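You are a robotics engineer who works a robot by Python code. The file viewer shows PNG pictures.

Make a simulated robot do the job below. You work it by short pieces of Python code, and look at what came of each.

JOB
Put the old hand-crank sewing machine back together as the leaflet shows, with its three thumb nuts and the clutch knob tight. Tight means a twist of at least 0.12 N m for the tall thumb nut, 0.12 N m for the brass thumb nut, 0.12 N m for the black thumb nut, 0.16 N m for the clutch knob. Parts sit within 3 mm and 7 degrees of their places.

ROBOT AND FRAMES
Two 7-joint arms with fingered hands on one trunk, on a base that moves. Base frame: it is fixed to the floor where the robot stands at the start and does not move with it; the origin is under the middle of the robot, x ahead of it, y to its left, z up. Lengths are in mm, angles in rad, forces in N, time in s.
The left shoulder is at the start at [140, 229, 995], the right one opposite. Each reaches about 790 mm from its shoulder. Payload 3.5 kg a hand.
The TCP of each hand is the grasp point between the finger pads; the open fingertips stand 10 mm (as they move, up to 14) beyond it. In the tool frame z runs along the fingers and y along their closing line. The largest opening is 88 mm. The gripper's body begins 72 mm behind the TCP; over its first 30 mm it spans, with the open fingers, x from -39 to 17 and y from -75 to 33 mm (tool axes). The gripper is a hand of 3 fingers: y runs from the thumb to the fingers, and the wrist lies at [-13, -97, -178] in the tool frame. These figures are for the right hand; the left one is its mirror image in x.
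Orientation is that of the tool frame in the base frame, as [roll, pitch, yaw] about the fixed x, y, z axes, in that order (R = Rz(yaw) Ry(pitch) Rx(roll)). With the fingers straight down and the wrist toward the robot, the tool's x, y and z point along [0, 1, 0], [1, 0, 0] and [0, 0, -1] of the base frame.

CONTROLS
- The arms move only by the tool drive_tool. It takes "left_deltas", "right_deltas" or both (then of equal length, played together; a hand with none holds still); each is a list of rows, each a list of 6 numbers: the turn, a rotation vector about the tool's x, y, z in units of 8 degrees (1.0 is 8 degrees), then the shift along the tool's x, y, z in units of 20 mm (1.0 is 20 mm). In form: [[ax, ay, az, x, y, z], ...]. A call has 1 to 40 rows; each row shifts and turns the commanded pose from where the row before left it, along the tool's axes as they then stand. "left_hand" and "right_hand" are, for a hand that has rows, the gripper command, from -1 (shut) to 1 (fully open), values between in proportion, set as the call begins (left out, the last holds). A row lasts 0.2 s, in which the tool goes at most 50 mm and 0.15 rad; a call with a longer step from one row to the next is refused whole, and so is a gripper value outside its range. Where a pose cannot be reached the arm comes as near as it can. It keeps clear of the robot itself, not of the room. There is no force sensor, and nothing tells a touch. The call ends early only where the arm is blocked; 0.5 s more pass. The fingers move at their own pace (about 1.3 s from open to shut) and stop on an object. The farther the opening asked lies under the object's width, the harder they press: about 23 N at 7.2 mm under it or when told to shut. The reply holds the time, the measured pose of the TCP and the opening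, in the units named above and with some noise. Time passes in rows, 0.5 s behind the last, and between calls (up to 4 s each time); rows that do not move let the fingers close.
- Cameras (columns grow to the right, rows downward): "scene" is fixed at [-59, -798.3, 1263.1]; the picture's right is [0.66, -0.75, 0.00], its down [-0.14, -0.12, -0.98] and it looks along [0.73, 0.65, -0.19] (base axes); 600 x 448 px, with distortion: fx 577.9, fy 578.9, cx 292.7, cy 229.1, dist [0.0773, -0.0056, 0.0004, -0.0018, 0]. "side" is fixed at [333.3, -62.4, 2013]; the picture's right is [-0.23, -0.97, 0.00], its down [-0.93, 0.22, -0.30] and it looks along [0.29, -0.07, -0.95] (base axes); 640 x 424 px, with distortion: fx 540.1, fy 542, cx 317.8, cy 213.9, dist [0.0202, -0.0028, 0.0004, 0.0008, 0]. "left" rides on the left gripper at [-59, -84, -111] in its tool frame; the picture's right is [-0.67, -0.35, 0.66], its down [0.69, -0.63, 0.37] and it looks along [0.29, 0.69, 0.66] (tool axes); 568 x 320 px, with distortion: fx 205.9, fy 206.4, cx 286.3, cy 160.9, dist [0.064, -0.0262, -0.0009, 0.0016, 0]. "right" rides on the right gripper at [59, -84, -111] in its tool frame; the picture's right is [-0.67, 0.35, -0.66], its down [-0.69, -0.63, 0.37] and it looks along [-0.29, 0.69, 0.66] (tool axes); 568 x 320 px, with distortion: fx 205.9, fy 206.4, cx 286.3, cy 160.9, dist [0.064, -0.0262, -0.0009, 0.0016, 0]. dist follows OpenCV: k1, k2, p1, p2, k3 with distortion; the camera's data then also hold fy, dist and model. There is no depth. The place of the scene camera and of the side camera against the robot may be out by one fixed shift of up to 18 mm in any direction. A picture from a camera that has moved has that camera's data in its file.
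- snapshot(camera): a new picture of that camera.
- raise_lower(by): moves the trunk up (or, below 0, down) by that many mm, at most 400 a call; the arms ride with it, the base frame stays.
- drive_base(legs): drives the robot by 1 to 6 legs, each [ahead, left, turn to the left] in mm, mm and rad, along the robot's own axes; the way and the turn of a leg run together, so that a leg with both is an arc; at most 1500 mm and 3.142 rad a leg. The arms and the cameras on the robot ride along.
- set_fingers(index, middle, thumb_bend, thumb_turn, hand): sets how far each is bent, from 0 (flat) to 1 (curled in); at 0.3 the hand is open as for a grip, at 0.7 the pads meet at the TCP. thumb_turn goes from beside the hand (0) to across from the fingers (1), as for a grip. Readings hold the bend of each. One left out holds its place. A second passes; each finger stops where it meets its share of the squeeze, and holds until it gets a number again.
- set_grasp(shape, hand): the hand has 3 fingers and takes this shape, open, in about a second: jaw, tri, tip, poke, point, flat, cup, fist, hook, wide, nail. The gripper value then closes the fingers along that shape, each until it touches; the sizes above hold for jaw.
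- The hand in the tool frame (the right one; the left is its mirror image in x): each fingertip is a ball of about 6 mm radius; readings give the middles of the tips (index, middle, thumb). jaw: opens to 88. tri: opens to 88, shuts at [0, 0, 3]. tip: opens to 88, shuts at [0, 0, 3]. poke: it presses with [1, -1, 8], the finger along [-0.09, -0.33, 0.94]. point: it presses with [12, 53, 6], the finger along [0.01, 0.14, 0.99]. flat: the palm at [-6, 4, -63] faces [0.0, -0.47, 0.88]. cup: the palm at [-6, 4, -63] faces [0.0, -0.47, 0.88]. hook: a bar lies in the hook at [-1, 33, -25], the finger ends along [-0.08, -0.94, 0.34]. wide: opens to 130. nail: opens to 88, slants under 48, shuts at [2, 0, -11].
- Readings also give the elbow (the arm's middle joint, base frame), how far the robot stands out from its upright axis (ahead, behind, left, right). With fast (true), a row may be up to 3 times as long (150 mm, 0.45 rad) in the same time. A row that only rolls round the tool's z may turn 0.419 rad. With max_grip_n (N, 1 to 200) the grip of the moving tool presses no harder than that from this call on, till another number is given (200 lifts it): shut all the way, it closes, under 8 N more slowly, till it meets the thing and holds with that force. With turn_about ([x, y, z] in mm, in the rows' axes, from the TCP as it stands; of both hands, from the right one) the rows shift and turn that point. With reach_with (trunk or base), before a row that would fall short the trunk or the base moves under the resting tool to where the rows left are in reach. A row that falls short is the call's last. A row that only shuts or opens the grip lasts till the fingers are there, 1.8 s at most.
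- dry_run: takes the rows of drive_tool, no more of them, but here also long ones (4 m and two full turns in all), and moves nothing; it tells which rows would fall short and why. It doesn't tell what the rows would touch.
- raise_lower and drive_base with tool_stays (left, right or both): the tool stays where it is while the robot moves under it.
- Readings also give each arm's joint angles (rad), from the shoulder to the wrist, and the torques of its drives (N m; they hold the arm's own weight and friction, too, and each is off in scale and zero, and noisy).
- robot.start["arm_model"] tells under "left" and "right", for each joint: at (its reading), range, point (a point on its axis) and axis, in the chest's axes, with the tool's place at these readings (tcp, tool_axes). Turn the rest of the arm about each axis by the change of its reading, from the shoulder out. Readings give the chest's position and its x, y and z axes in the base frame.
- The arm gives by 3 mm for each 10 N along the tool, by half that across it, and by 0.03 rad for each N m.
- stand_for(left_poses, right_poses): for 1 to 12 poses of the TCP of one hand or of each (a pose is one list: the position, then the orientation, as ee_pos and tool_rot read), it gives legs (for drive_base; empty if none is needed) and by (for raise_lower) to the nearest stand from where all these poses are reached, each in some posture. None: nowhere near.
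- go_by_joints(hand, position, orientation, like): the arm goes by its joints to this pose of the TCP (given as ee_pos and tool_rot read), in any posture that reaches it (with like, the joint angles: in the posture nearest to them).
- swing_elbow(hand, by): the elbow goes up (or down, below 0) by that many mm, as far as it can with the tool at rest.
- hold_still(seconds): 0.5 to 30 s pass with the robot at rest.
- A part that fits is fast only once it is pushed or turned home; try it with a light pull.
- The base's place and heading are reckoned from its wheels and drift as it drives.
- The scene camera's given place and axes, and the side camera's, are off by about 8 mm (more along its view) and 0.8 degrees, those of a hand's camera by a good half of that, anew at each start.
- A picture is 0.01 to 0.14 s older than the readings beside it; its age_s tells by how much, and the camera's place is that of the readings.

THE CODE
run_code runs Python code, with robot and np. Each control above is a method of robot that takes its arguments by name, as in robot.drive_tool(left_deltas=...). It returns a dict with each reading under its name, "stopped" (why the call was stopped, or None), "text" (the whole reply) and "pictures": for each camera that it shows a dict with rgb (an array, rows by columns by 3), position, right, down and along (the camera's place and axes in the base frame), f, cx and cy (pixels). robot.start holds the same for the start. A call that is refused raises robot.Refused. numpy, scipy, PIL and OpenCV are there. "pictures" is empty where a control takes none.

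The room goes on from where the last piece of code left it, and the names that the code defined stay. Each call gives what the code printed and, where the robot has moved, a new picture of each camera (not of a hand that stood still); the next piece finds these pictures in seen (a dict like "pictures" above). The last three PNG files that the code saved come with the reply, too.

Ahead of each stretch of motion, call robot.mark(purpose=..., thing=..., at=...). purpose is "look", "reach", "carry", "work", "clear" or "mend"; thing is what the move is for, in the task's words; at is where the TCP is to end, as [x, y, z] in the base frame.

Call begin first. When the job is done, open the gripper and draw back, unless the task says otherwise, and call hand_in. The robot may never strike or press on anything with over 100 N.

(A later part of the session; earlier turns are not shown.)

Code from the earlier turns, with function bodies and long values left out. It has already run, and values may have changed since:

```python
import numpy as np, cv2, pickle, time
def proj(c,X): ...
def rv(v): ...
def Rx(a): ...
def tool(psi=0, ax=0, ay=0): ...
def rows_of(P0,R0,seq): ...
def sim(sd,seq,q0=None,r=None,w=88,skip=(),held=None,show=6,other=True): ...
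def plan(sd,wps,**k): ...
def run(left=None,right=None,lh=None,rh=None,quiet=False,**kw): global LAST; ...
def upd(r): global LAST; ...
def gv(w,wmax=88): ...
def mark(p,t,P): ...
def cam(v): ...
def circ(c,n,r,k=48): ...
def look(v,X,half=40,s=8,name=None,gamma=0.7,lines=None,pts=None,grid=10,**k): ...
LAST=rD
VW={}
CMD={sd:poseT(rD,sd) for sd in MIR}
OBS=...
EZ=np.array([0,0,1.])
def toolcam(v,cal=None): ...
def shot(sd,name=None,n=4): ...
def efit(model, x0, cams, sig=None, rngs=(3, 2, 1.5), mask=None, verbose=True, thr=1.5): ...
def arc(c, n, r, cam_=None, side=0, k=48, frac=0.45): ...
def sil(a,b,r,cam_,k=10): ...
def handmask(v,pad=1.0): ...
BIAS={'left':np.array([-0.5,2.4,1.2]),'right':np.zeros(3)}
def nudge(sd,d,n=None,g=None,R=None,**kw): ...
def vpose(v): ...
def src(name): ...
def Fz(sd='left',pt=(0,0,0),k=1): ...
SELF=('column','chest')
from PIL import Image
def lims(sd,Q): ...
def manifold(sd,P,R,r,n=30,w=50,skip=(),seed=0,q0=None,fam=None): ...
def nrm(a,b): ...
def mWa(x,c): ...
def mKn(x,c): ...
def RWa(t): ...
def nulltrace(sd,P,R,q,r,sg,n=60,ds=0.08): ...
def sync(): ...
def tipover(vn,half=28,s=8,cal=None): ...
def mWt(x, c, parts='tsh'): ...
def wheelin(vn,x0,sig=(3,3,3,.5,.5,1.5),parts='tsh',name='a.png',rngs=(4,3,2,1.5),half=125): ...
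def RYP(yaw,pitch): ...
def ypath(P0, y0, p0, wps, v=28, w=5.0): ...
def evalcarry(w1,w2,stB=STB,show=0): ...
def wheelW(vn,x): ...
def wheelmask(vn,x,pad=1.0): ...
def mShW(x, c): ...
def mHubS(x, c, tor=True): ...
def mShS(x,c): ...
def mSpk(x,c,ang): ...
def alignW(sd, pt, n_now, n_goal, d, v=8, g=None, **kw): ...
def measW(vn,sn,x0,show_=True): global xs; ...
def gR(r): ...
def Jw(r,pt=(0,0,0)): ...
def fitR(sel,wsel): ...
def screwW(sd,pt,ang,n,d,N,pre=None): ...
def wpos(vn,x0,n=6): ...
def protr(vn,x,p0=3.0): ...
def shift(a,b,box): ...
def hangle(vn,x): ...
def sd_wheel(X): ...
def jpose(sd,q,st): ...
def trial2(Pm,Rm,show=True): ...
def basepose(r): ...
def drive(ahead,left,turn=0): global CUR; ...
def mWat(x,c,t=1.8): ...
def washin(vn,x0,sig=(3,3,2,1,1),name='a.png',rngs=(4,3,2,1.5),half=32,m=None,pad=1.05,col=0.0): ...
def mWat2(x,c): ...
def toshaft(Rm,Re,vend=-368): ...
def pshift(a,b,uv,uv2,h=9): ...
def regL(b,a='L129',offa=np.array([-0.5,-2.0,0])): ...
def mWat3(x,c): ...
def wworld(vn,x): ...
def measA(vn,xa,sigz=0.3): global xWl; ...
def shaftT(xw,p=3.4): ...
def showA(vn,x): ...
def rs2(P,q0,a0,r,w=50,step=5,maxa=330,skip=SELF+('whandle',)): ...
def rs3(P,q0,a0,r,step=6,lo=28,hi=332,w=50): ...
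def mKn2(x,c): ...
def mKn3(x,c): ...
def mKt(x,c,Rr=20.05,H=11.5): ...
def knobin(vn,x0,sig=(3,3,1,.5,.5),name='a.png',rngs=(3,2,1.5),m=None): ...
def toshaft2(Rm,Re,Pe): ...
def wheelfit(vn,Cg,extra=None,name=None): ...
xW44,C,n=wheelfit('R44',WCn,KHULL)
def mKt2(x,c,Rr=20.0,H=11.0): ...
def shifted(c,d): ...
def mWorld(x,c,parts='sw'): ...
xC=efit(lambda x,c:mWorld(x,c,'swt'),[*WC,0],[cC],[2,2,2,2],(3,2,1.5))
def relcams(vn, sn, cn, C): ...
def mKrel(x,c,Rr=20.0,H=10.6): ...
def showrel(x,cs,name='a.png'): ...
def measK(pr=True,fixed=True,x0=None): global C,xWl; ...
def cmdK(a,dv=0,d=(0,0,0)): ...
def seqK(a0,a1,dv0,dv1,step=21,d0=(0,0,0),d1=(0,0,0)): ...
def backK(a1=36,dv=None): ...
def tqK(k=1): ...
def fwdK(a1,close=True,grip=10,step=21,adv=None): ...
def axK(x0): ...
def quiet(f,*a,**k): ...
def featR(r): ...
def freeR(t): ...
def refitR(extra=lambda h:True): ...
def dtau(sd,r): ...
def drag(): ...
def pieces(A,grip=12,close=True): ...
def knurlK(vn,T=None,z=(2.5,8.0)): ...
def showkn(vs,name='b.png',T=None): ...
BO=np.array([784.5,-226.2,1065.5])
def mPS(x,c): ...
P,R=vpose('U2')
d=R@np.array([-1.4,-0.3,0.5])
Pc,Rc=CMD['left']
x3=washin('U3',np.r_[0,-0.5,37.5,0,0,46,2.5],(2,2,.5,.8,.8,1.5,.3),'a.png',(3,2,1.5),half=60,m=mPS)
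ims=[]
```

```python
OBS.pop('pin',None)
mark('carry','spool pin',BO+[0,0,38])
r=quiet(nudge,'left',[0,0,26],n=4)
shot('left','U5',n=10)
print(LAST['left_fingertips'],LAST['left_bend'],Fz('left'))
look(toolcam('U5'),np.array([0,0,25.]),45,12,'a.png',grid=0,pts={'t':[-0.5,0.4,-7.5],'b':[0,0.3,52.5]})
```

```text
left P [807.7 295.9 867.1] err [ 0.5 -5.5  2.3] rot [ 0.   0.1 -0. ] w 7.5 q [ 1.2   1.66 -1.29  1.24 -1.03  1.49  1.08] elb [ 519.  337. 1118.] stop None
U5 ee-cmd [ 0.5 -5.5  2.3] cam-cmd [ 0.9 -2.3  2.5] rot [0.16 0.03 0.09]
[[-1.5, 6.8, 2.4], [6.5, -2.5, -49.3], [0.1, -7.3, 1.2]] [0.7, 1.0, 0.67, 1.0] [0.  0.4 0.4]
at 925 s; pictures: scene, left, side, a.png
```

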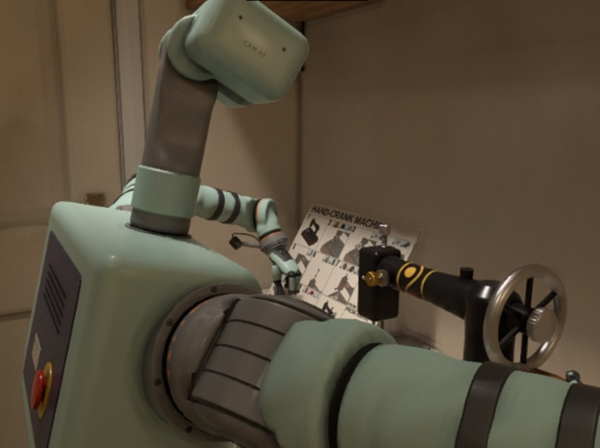

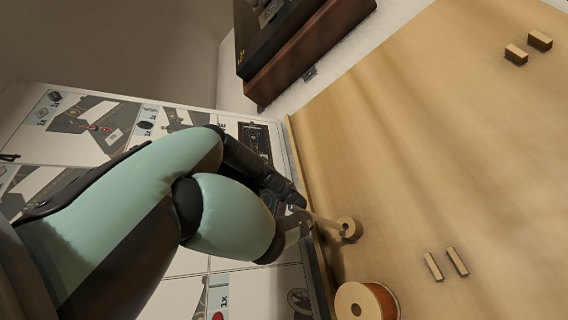

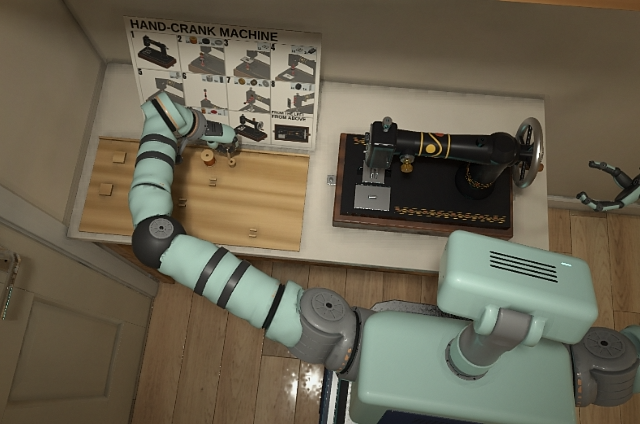

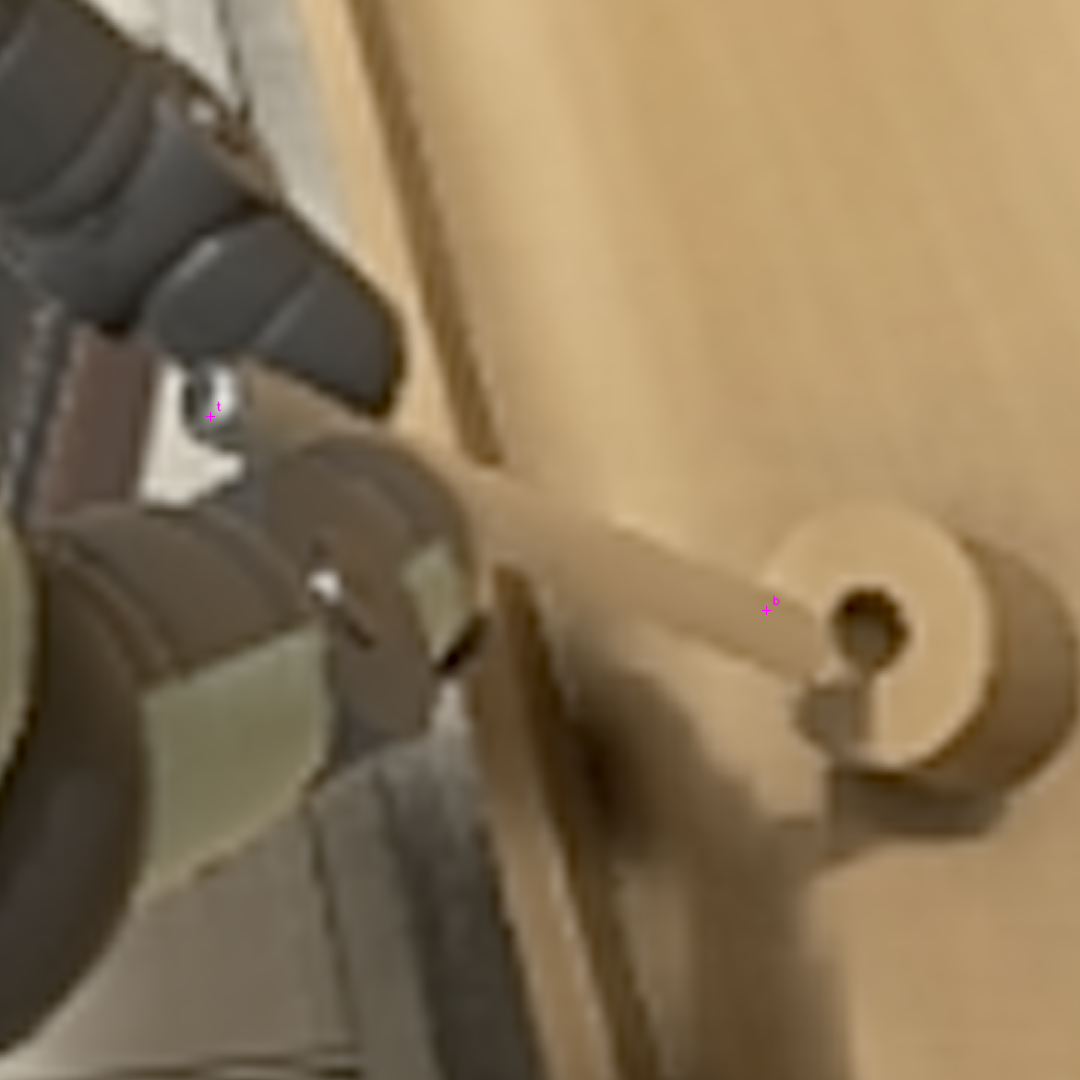

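```python
def mPin(x,c,L=None):
    # x: point at tool z=2 (x,y), top z, tilt about x, y (deg), length
    n=rv(np.radians([x[3],x[4],0]))@EZ; g=np.array([x[0],x[1],2.0]); a=g+n*(x[2]-2); b=a+n*x[5]
    return sil(a+n*2,b-n*0.5,2.5,c,36)+[arc(b-0.5*n,n,2.4,c,1,frac=0.4,k=24),arc(a+0.6*n,n,2.3,c,-1,frac=0.42,k=24)]
upd(robot.hold_still(seconds=1.0))
shot('left','U6',n=12)
for k in('U5','U6'):
    xp=washin(k,[-0.5,0.2,-7.7,3.3,0,61],(.3,1,1,3,.3,3),'a.png',(2.5,2,1.5),half=45,m=mPin)
c=toolcam('U6'); look(c,np.array([0,0,25.]),42,12,'a.png',grid=0,lines=mPin(xp,c))
d=VW['U6']['f32']-VW['U5']['f32']; p=np.round(proj(c,np.array([0,0,25.]))).astype(int); Image.fromarray(cv2.resize(np.clip(128+4*d[p[1]-40:p[1]+40,p[0]-50:p[0]+50],0,255).astype(np.uint8),None,fx=8,fy=8)).save('b.png'); print(LAST['left_fingertips'],LAST['left_width'])
```

```text
U6 ee-cmd [ 0.5 -5.4  2.1] cam-cmd [ 0.9 -2.3  2.4] rot [0.12 0.07 0.07]
fit [-0.61  0.64 -7.4   3.81 -0.02 62.31] +- [0.25 0.51 0.61 0.76 0.29 1.2 ] n 66 med px 0.13
fit [-0.64  0.71 -7.27  3.45 -0.02 62.12] +- [0.26 0.56 0.71 0.84 0.29 1.24] n 65 med px 0.14
[[-1.5, 6.8, 2.4], [7.0, -1.9, -49.7], [-0.3, -6.8, 1.4]] 7.8
at 926 s; pictures: scene, side, a.png, b.png
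```

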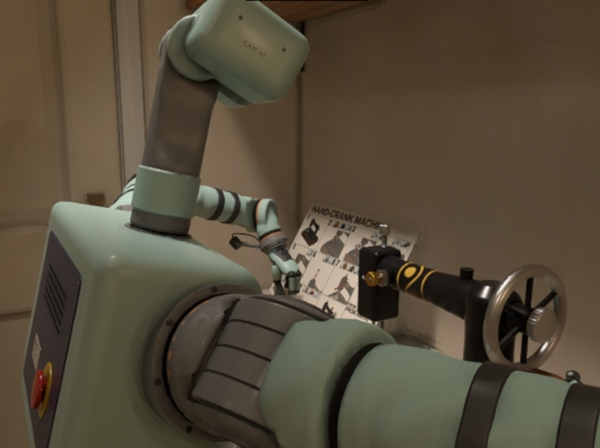

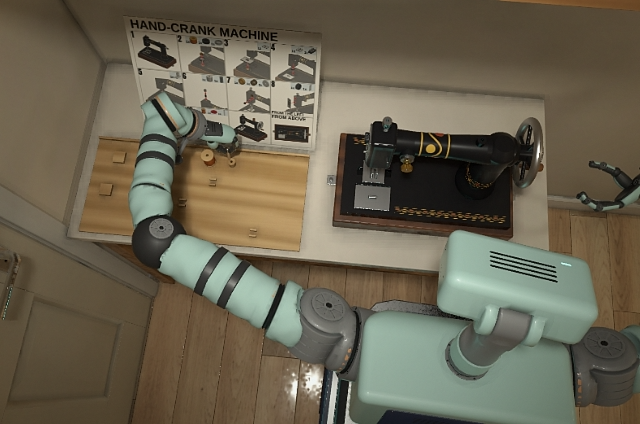

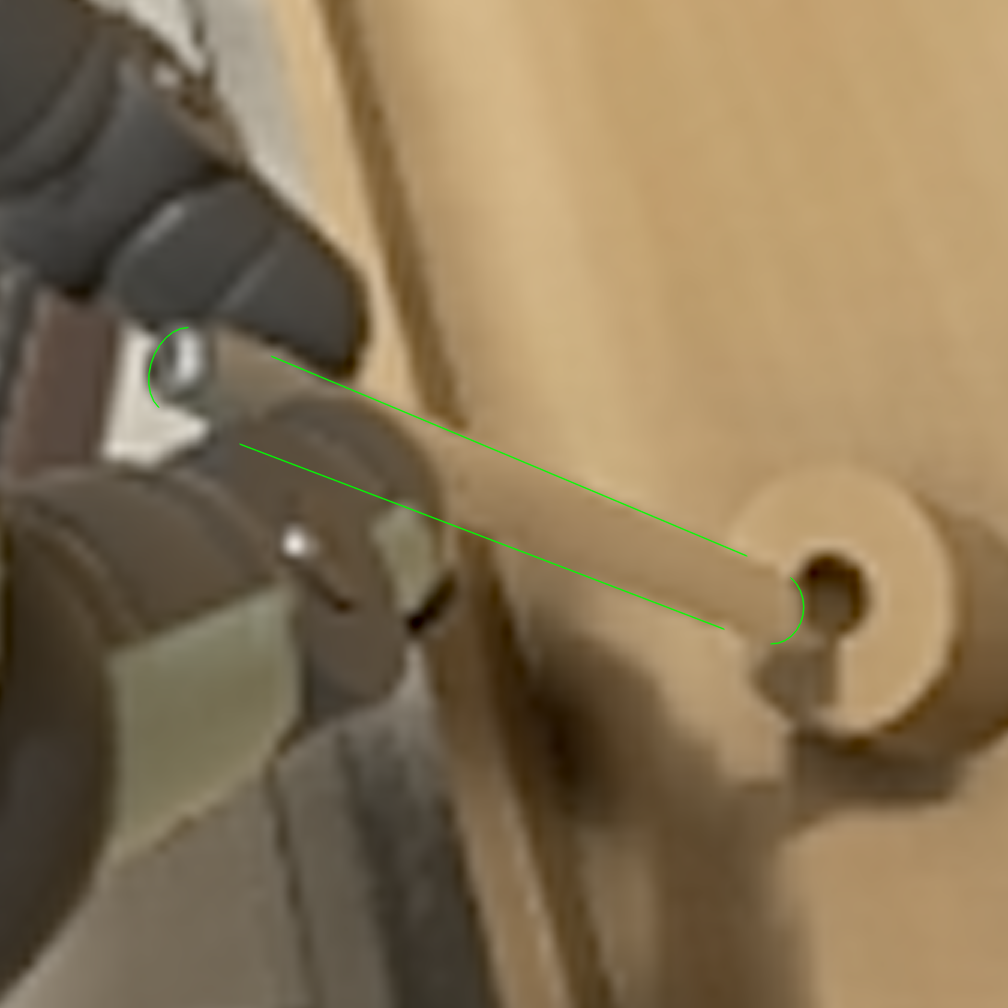

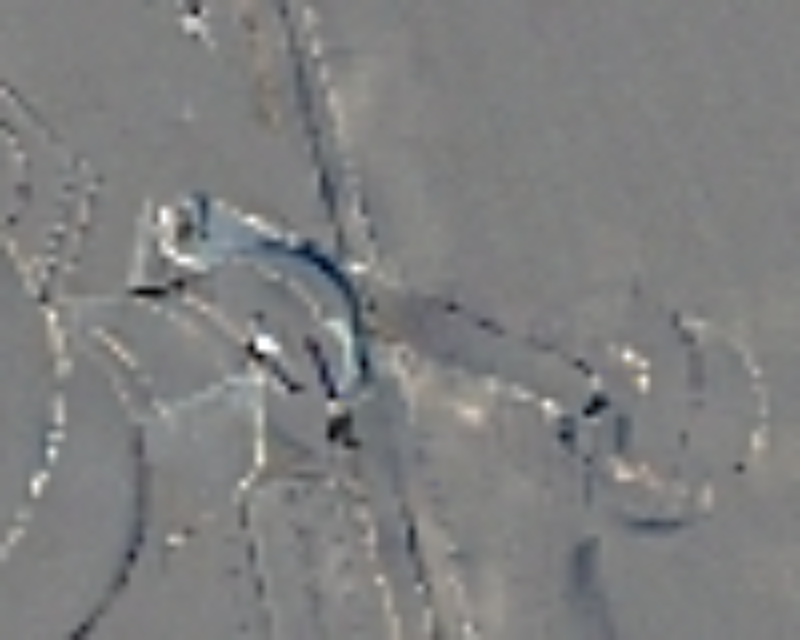

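```python
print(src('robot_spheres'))
def pinT(x):
    n=rv(np.radians([x[3],x[4],0]))@EZ; a=np.array([x[0],x[1],2.0])+n*(x[2]-2); return a,a+n*x[5],n
xp=np.array([-0.6,0.65,-7.35,3.6,0,62.])
aT,bT,nT=pinT(xp); print(aT,bT)
HP=np.array([np.r_[aT+(bT-aT)*t,3.] for t in np.linspace(0,1,8)])
RB=tool(-90)@Rx(-3.6); print(RB@nT)
wP=[((803,275,945),tool(-76)),((788,110,1140),tool(-84)),((785,-70,1182),RB),(BO+[0,8,32]-RB@bT,RB),(BO+[0,0,13]-RB@bT,RB)]
s_=plan('left',[(np.array(p,float)-BIAS['left'],r) for p,r in wP],v=28,w=0.08)
q,wo,Q=sim('left',[(P+BIAS['left'],R) for P,R in s_],w=8,skip=tuple(SELF)+('stand',),held=HP,show=6); print(lims('left',Q),len(s_))
print(robot.dry_run(left_deltas=rows_of(*CMD['left'],s_))['text'][:60])
```

```text
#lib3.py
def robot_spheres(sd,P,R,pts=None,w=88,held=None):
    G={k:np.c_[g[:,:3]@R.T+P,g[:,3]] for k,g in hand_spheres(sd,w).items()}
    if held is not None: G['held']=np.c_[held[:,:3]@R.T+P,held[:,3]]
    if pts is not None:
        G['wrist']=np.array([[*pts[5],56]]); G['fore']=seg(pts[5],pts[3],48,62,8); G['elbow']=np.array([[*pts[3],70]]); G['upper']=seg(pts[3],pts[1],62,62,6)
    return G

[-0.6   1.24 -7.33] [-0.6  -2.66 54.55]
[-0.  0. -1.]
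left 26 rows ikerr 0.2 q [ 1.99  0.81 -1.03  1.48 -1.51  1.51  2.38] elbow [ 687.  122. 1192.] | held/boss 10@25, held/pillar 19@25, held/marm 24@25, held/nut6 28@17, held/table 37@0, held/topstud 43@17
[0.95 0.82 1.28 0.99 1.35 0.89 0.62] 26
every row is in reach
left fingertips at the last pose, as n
at 926 s; pictures: scene, side
```

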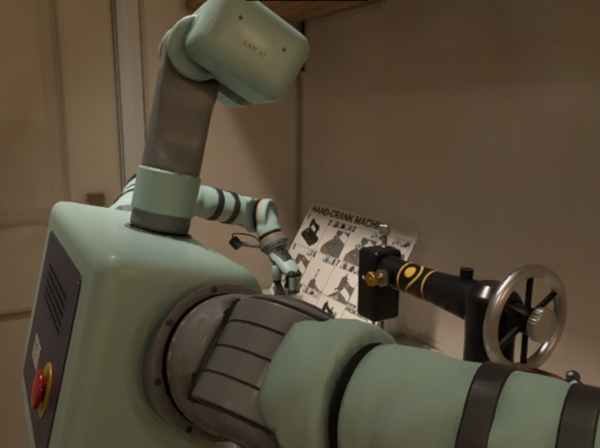

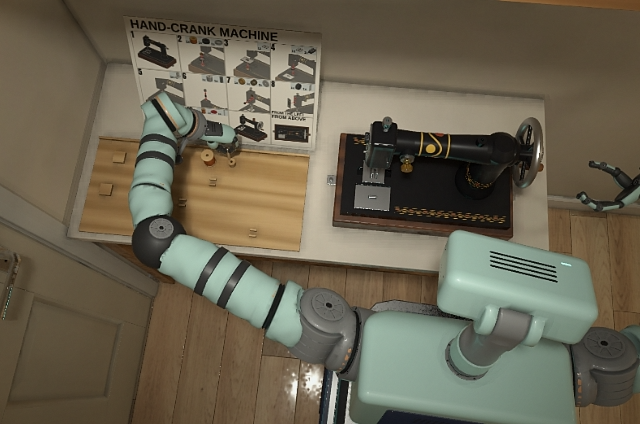

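```python
shot('scene','CB0',n=16)   # bare boss, for reference
r=quiet(run,left=s_)
shot('left','U7',n=12); shot('scene','CB1',n=16); shot('side','SB1',n=8)
print(LAST['left_fingertips'],Fz('left'))
P,R=vpose('U7')
look(toolcam('U7'),np.array([0,0,38.]),48,10,'a.png',grid=0,lines=mPin(xp,toolcam('U7')),pts={'BO':R.T@(BO-P)})
c=shifted(cam('CB1'),-xC[:3]); look(c,BO+[0,0,30],36,14,'b.png',grid=0,gamma=0.5,pts={'BO':BO,'tip':P+R@bT,'top':P+R@aT})
```

```text
left P [ 787.4 -224.  1130.3] err [-0.7 -3.  -0.6] rot [ 0.3 -0.1  0.1] w 4.7 q [ 1.99  0.83 -1.05  1.5  -1.5   1.49  2.4 ] elb [ 685.  124. 1194.] stop None
U7 ee-cmd [-0.7 -3.  -0.6] cam-cmd [-0.6 -3.  -0.2] rot [0.24 0.01 0.17]
[[-0.4, 5.9, 3.1], [7.0, -1.9, -49.7], [-0.3, -5.7, 1.0]] [ 0.  -0.4 -0.2]
at 932 s; pictures: scene, left, side, a.png, b.png
```

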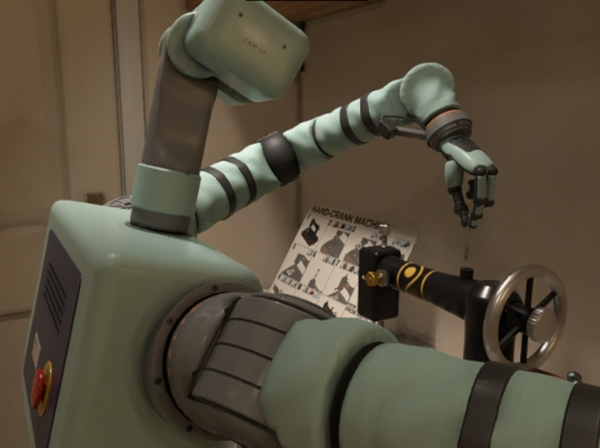

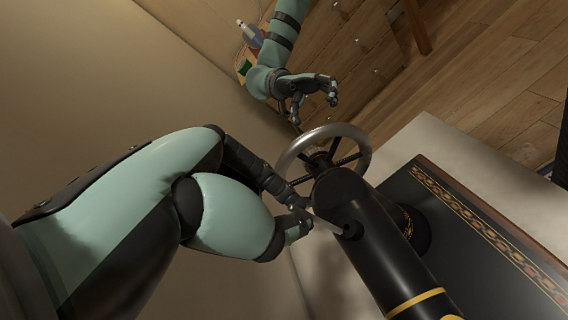

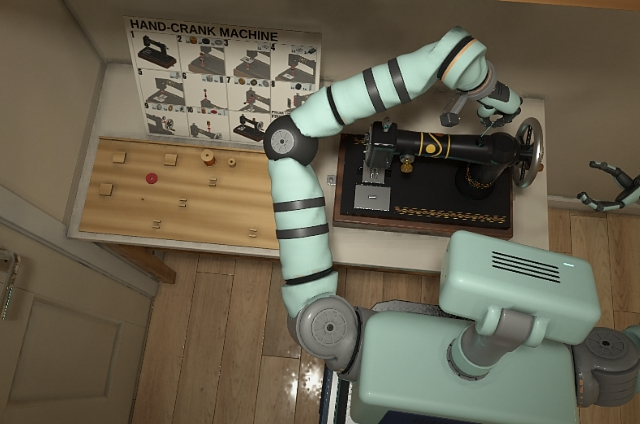

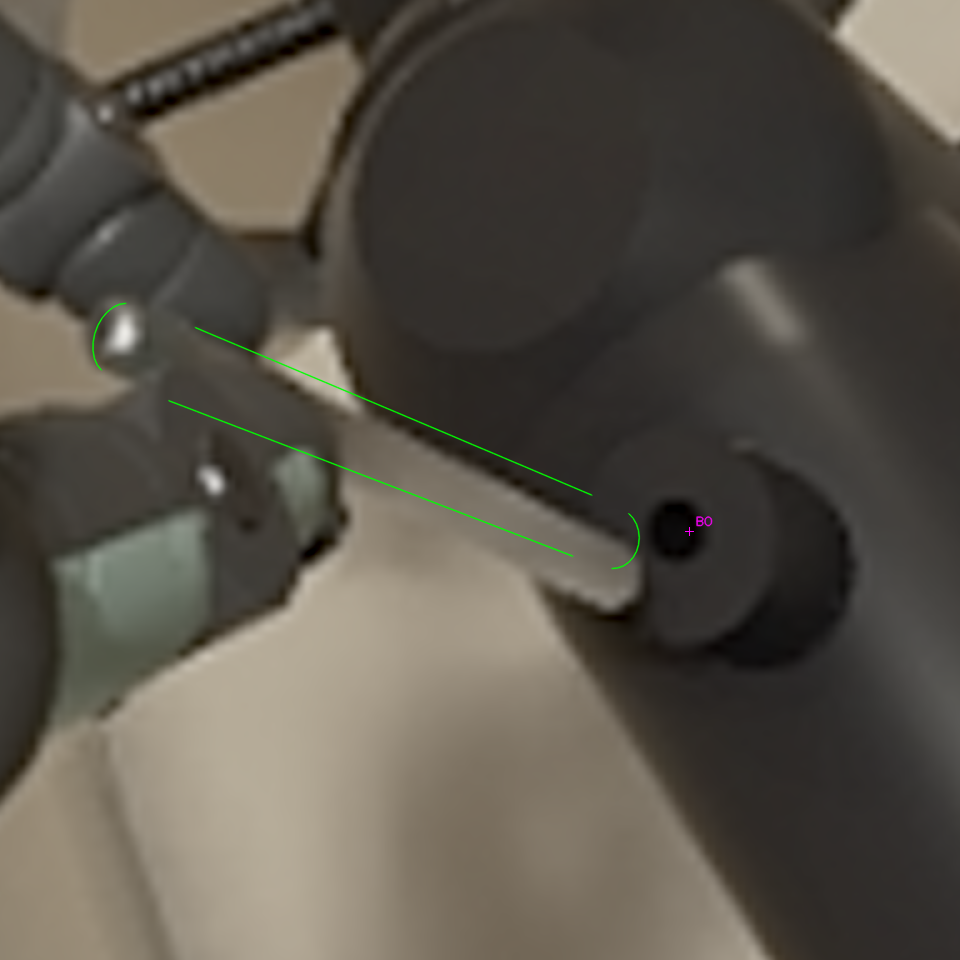

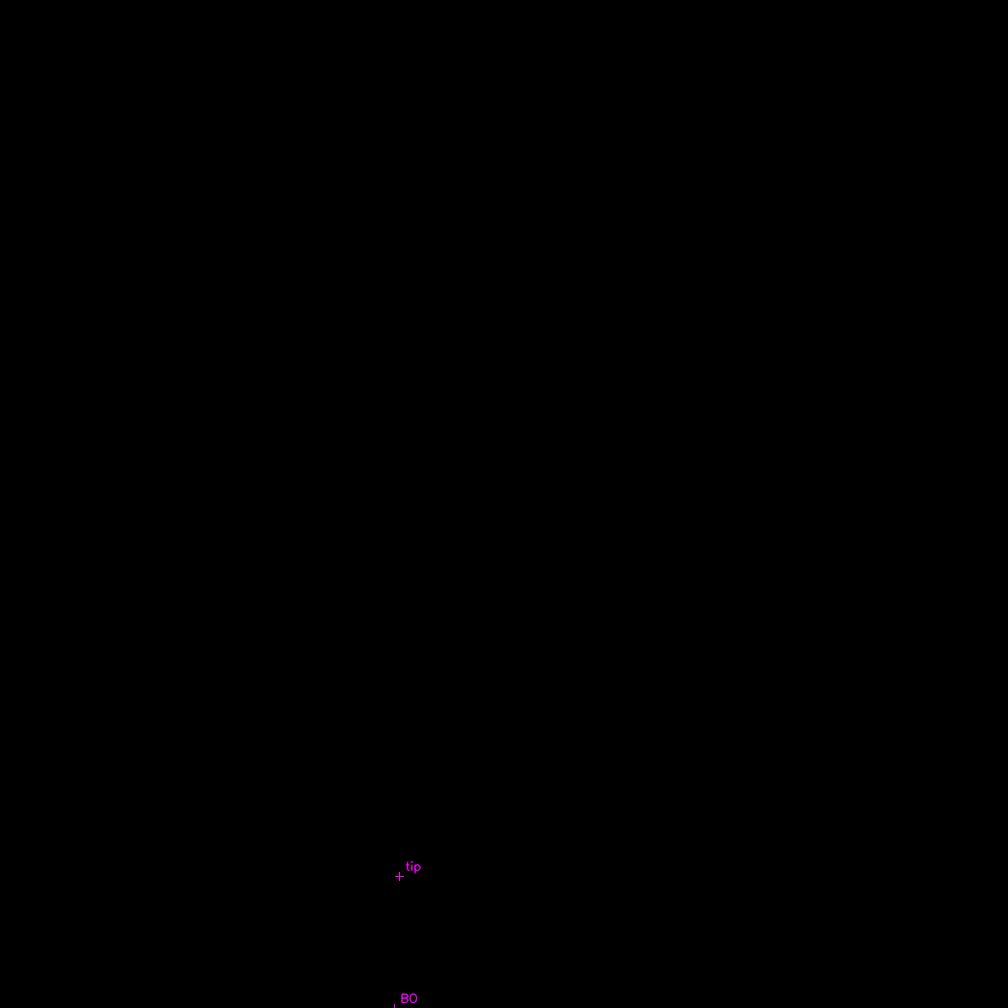

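```python
cS=shifted(cam('CB1'),-xC[:3]+C); c0=shifted(cam('CB0'),-xC[:3]+C)
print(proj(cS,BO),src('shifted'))
P,R=vpose('U7')
a=look(cS,BO+[0,0,30],36,12,grid=0,gamma=0.5,pts={'BO':BO,'tip':P+R@bT,'top':P+R@aT})
d=dict(cS); d['f32']=np.clip(128+6*(cS['f32']-c0['f32']*np.median(cS['f32'][200:260,500:560]/c0['f32'][200:260,500:560])),0,255)
b=look(d,BO+[0,0,30],36,12,grid=0,gamma=1)
Image.fromarray(np.hstack([a,b])).save('a.png')
look(toolcam('U7'),np.array([0,0,2.]),24,20,'b.png',grid=0,gamma=0.5)
```

```text
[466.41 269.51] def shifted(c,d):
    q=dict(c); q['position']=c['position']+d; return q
at 932 s; pictures: a.png, b.png
```

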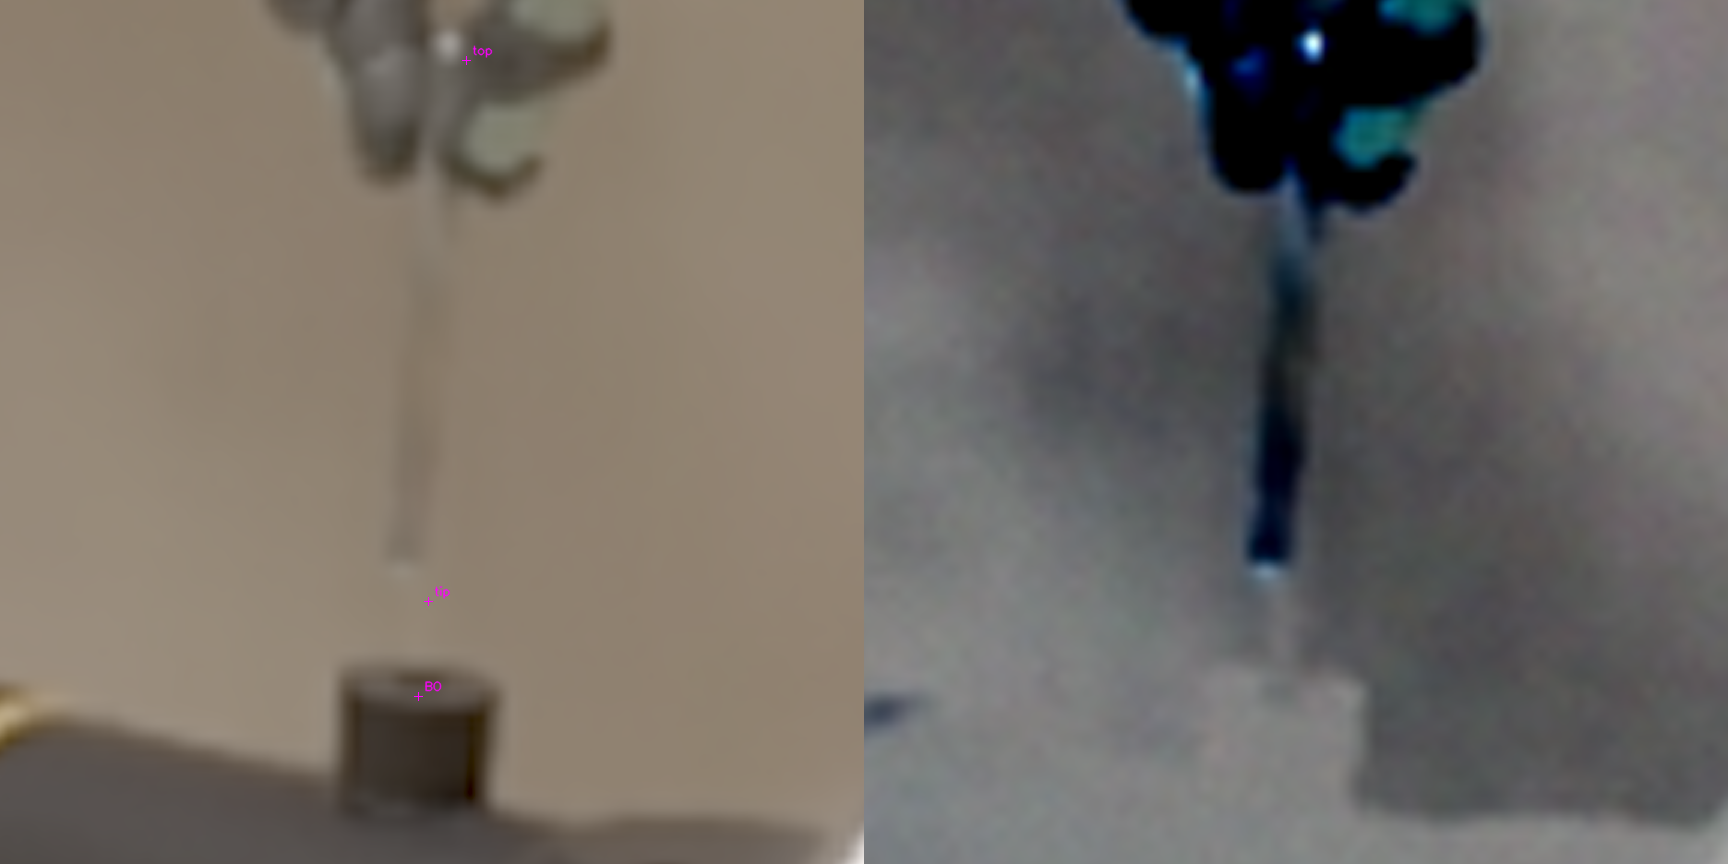

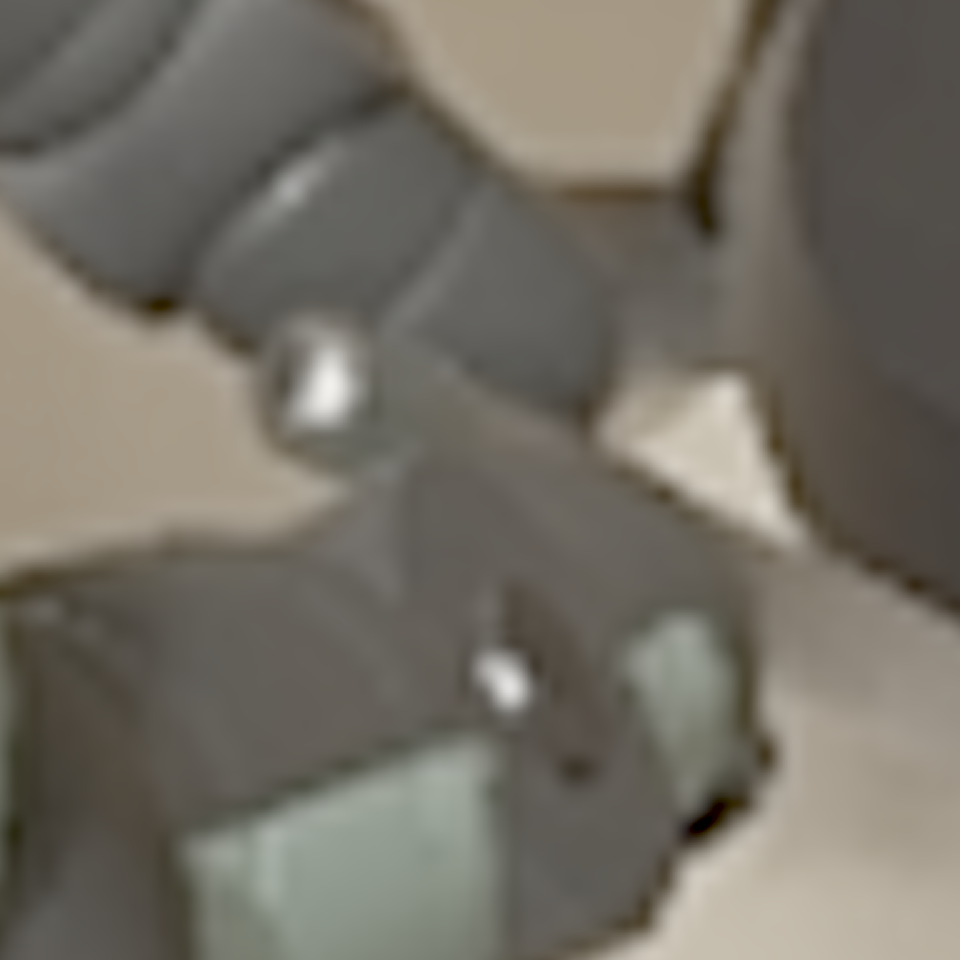

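```python
def mBossS(x,c):
    a=np.array(x[:3]); return [arc(a,EZ,x[3],c,-1,frac=0.48)]+sil(a-[0,0,1],a-[0,0,13],x[3],c,14)+[arc(a,EZ,x[3],c,1,frac=0.4)]
xB=efit(mBossS,np.r_[BO+[0,0,1],8.9],[c0],(1.5,1.5,2,.5),(2,1.5,1.2))
BS=xB[:3].copy(); RBo=xB[3]
def scn(name,diff=True):
    c=shifted(cam(name),-xC[:3]+C-BS); c['k']='s'; return c
def mJ(x,c):
    B=np.array(x[6:9]); n=c['up']
    if c['k']=='l':
        return mPin(x,c)+[circ(B,n,x[9],24),arc(B,n,RBo,c,1,frac=0.45)]+sil(B,B-n*14,RBo,c,8)
    R=c['R']; a,b,_=pinT(x); a=R@(a-B); b=R@(b-B); d=(b-a)/x[5]
    return sil(a+d*22,b-d*1.5,2.5,c,30)+[arc(b-0.8*d,d,2.2,c,1,frac=0.3,k=12)]
def joint(vn,cn,x0,sig=(.6,1,1,3,3,.7,3,3,3,.3),rngs=(3,2,1.5),name='a.png'):
    P,R=vpose(vn); cl=toolcam(vn); cl['k']='l'; cl['up']=R.T@EZ; cl['mask']=handmask(vn,1.02); cl['f32']=255*(cl['f32']/255)**0.5
    cs=scn(cn); cs['R']=R; cs['up']=EZ; f=cs['f32']; f0=VW['CB0']['f32']; g=np.median(f[200:260,500:560]/f0[200:260,500:560])
    cs['f32']=np.clip(128+5*(f-f0*g),0,255); x=efit(mJ,x0,[cl,cs],sig,rngs)
    a,b,n=pinT(x); B=x[6:9]
    if name: Image.fromarray(np.hstack([look(cl,(a+B)/2,45,10,grid=0,gamma=1,lines=mJ(x,cl)),look(cs,np.array([0,0,25.]),30,15,grid=0,gamma=1,lines=mJ(x,cs))])).save(name)
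    print('tip-hole',(R@(b-B)).round(2),'axis',(R@n).round(3),'tilt deg',np.degrees((R@n)[:2]).round(1),'hole world',(P+R@B).round(1)); return x
P,R=vpose('U7')
xj=joint('U7','CB1',np.r_[-0.3,0.5,-7.3,6.2,1.5,62,R.T@(BO+[0.5,0,1]-P),2.7])
```

```text
fit [ 784.52 -226.12 1066.77    8.52] +- [1.1  1.   0.42 0.18] n 76 med px 0.09
fit [-0.52  0.57 -7.9   6.77  1.41 61.74 -1.86 -0.76 66.03  2.57] +- [0.33 0.56 0.7  0.68 0.43 0.64 0.31 0.39 0.97 0.19] n 191 med px 0.16
tip-hole [ 2.6   5.52 12.26] axis [ 0.02  0.06 -1.  ] tilt deg [1.4 3.4] hole world [ 785.6 -227.1 1064.5]
at 932 s; pictures: a.png
```

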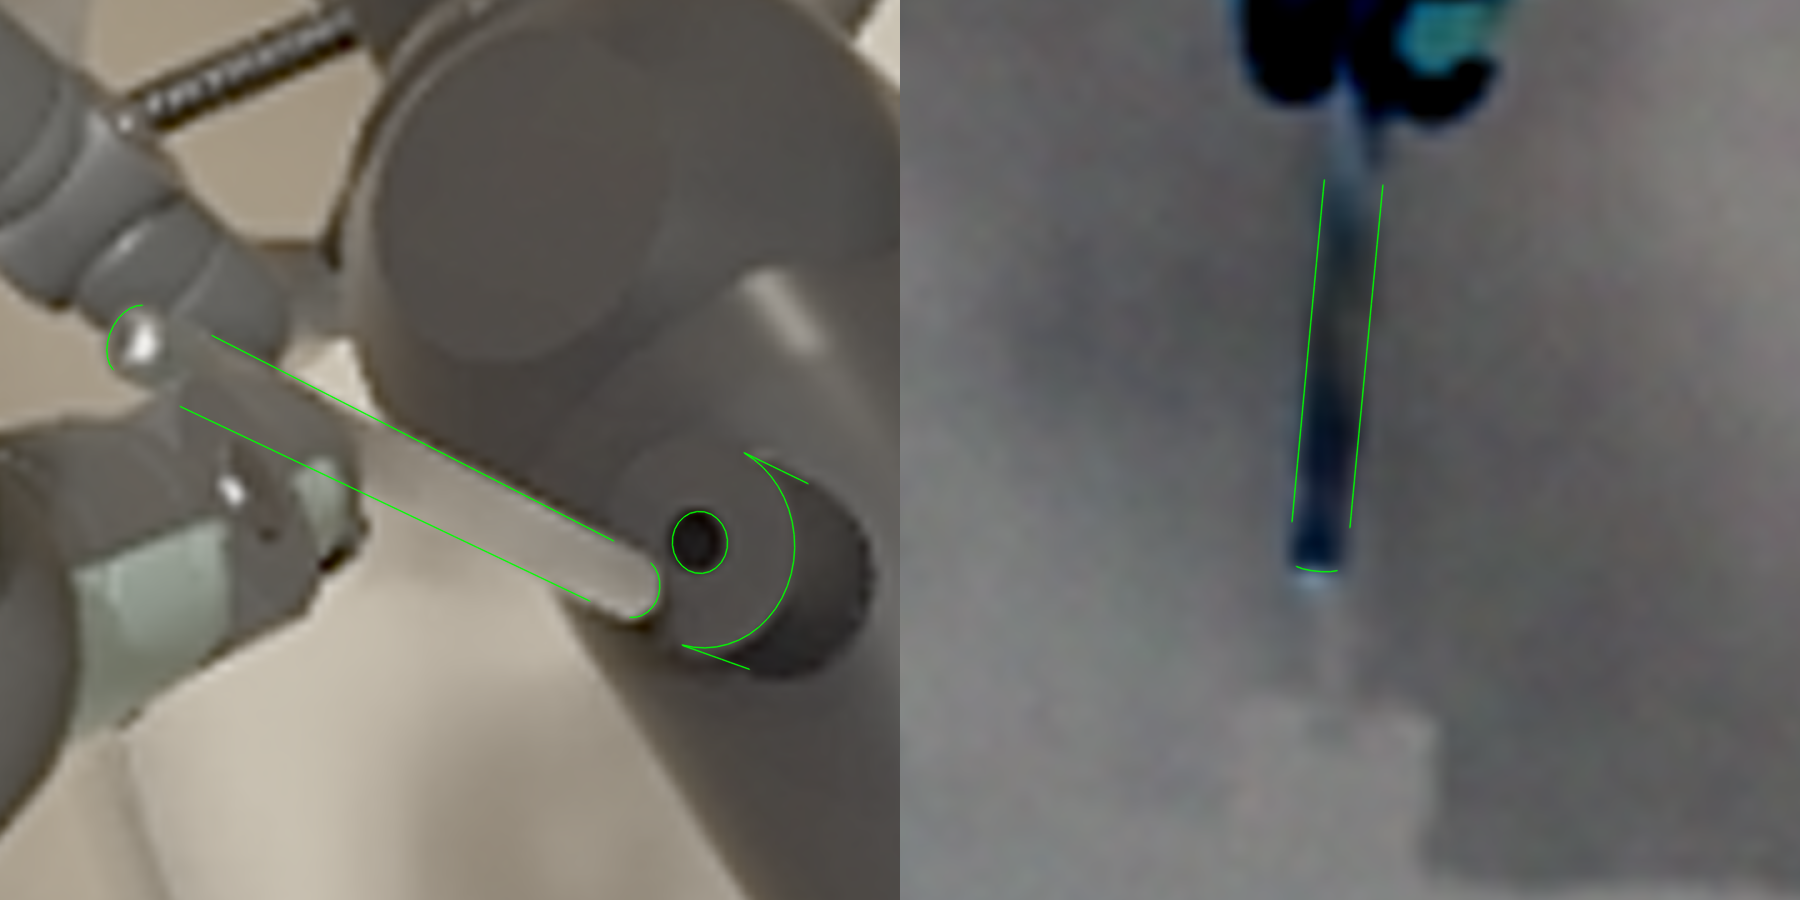

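```python
P,R=vpose('U7'); a,b,n=pinT(xj)
r=quiet(alignW,'left',b,R@n,-EZ,[-2.6,-5.5,-8.0],v=5)
shot('left','U8',n=12); shot('scene','CB2',n=16)
print(LAST['left_fingertips'],Fz('left'))
P8,R8=vpose('U8'); x0=xj.copy(); x0[6:9]=b+R8.T@np.array([0,0,-4.3])
xj2=joint('U8','CB2',x0)
```

```text
left P [ 787.6 -227.6 1122.8] err [ 0.8 -4.3 -0.1] rot [ 0.3 -0.  -0.4] w 5.2 q [ 1.93  0.84 -1.01  1.53 -1.47  1.44  2.41] elb [ 690.  136. 1185.] stop None
U8 ee-cmd [ 0.8 -4.3 -0.1] cam-cmd [ 1.3 -2.1 -0.4] rot [ 0.36 -0.02 -0.41]
[[-2.4, 5.5, 2.6], [7.0, -1.9, -49.7], [-1.0, -6.9, 1.5]] [ 0.3  0.1 -0.5]
fit [-0.72  0.09 -7.98  4.71  0.06 61.59  0.28 -6.8  56.9   2.46] +- [0.36 0.58 0.76 0.78 0.5  0.66 0.36 0.41 1.06 0.15] n 191 med px 0.25
tip-hole [-0.88 -2.22  3.77] axis [-0.02 -0.03 -1.  ] tilt deg [-1.3 -1.9] hole world [ 786.7 -226.4 1065.4]
at 933 s; pictures: scene, left, side, a.png
```

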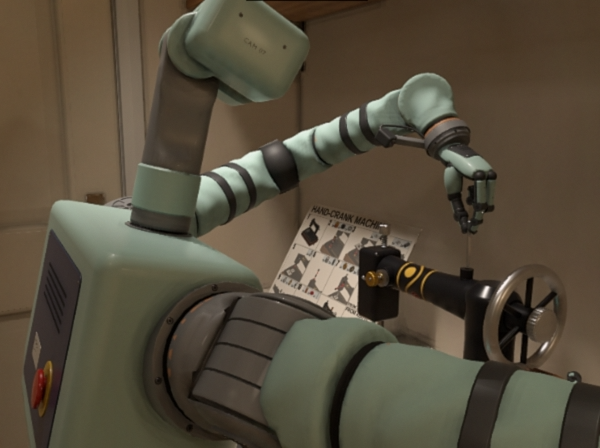

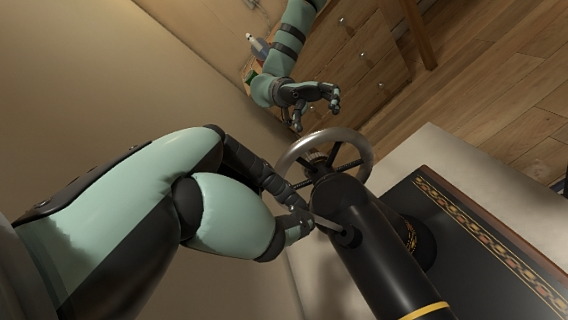

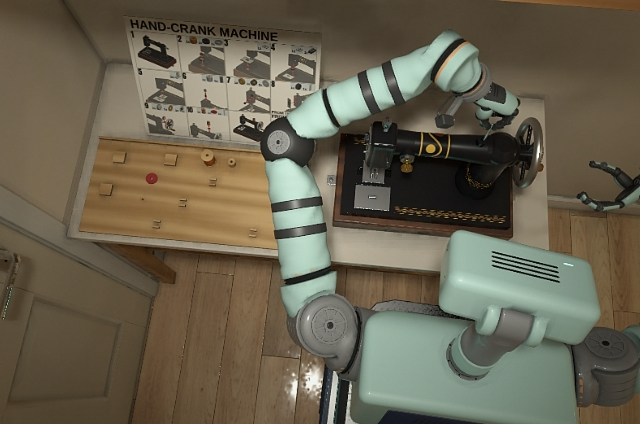

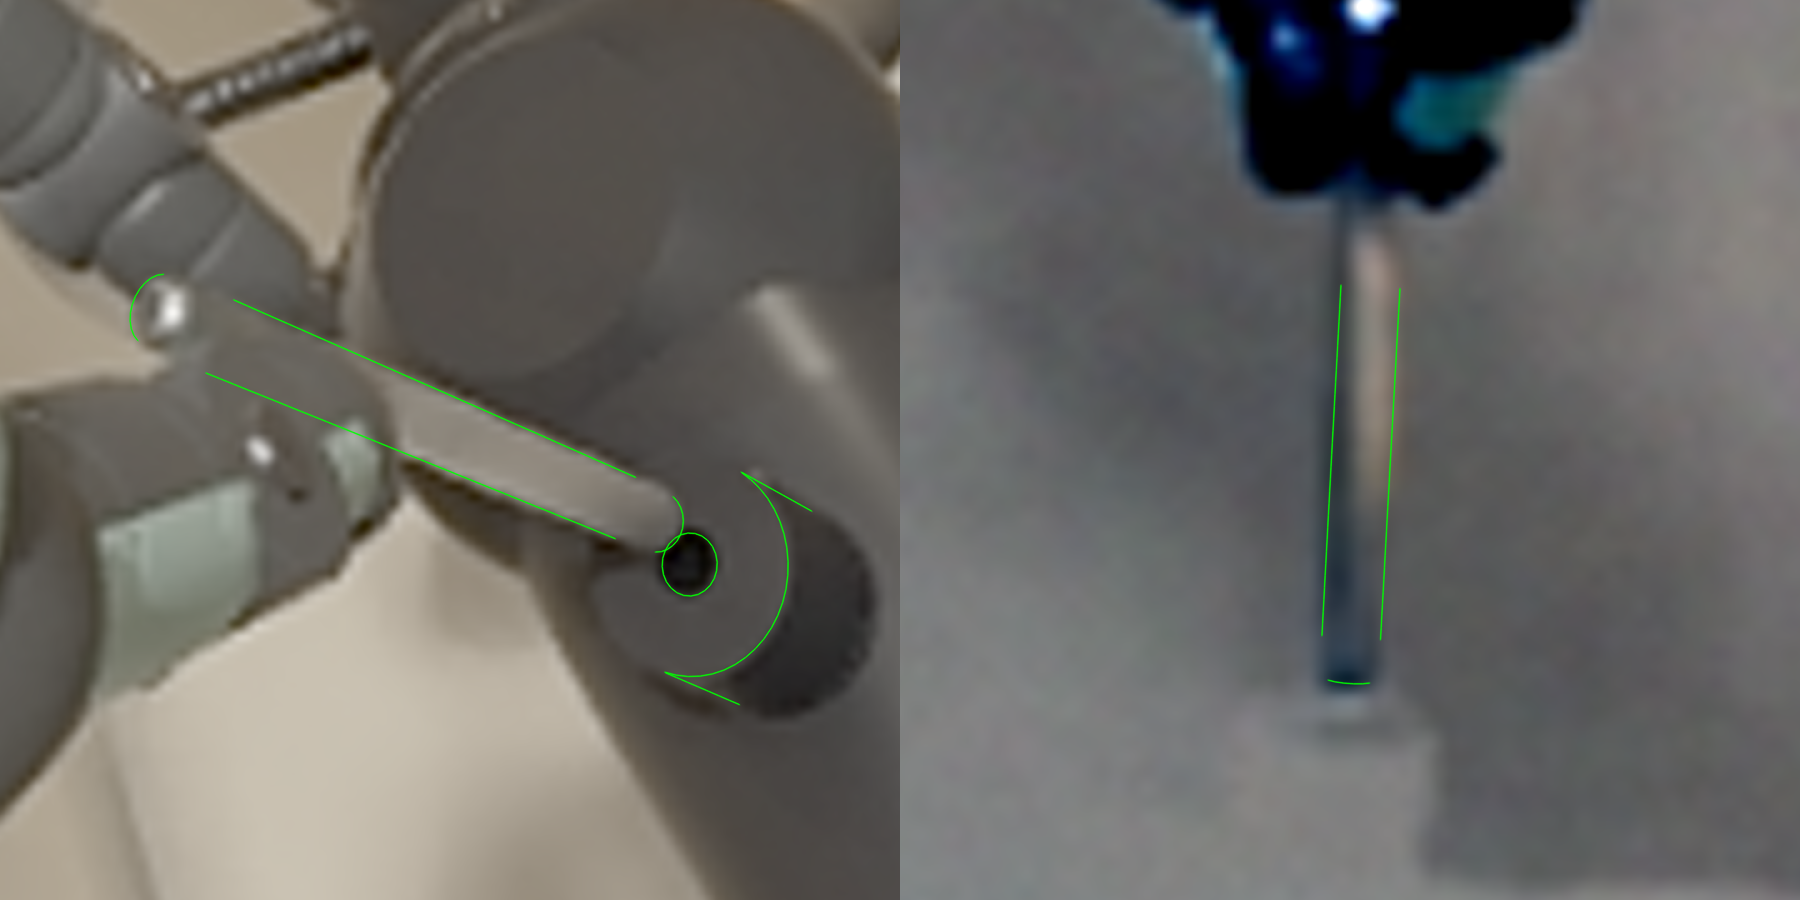

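```python
P,R=vpose('U8'); a,b,n=pinT(xj2)
nn=R@n; ng=(nn-EZ)/np.linalg.norm(nn-EZ)
r=quiet(alignW,'left',b,nn,ng,[0.9,2.2,-1.0],v=5)
shot('left','U9',n=12); shot('scene','CB3',n=16)
print(LAST['left_fingertips'],Fz('left'))
P8,R8=vpose('U9'); x0=xj2.copy(); x0[6:9]=b+R8.T@np.array([0,0,-2.8])
xj3=joint('U9','CB3',x0)
```

```text
left P [ 786.2 -225.3 1120.5] err [-0.9 -3.3 -1.5] rot [ 0.3  0.1 -0.3] w 5.2 q [ 1.94  0.84 -1.02  1.53 -1.48  1.45  2.4 ] elb [ 687.  135. 1185.] stop None
U9 ee-cmd [-0.9 -3.3 -1.5] cam-cmd [ 0.2 -2.7  0.2] rot [ 0.33  0.26 -0.37]
[[-2.4, 5.5, 2.6], [7.0, -1.9, -49.7], [-1.0, -6.9, 1.5]] [ 0.  -0.9 -0.6]
fit [-0.99 -0.51 -8.    3.66  0.49 61.64 -0.24 -4.22 55.95  2.42] +- [0.35 0.56 0.69 0.69 0.43 0.66 0.37 0.4  1.05 0.18] n 191 med px 0.24
tip-hole [-0.27 -0.17  2.45] axis [-0.01 -0.04 -1.  ] tilt deg [-0.5 -2.1] hole world [ 785.5 -226.4 1065.3]
at 933 s; pictures: scene, side, a.png
```

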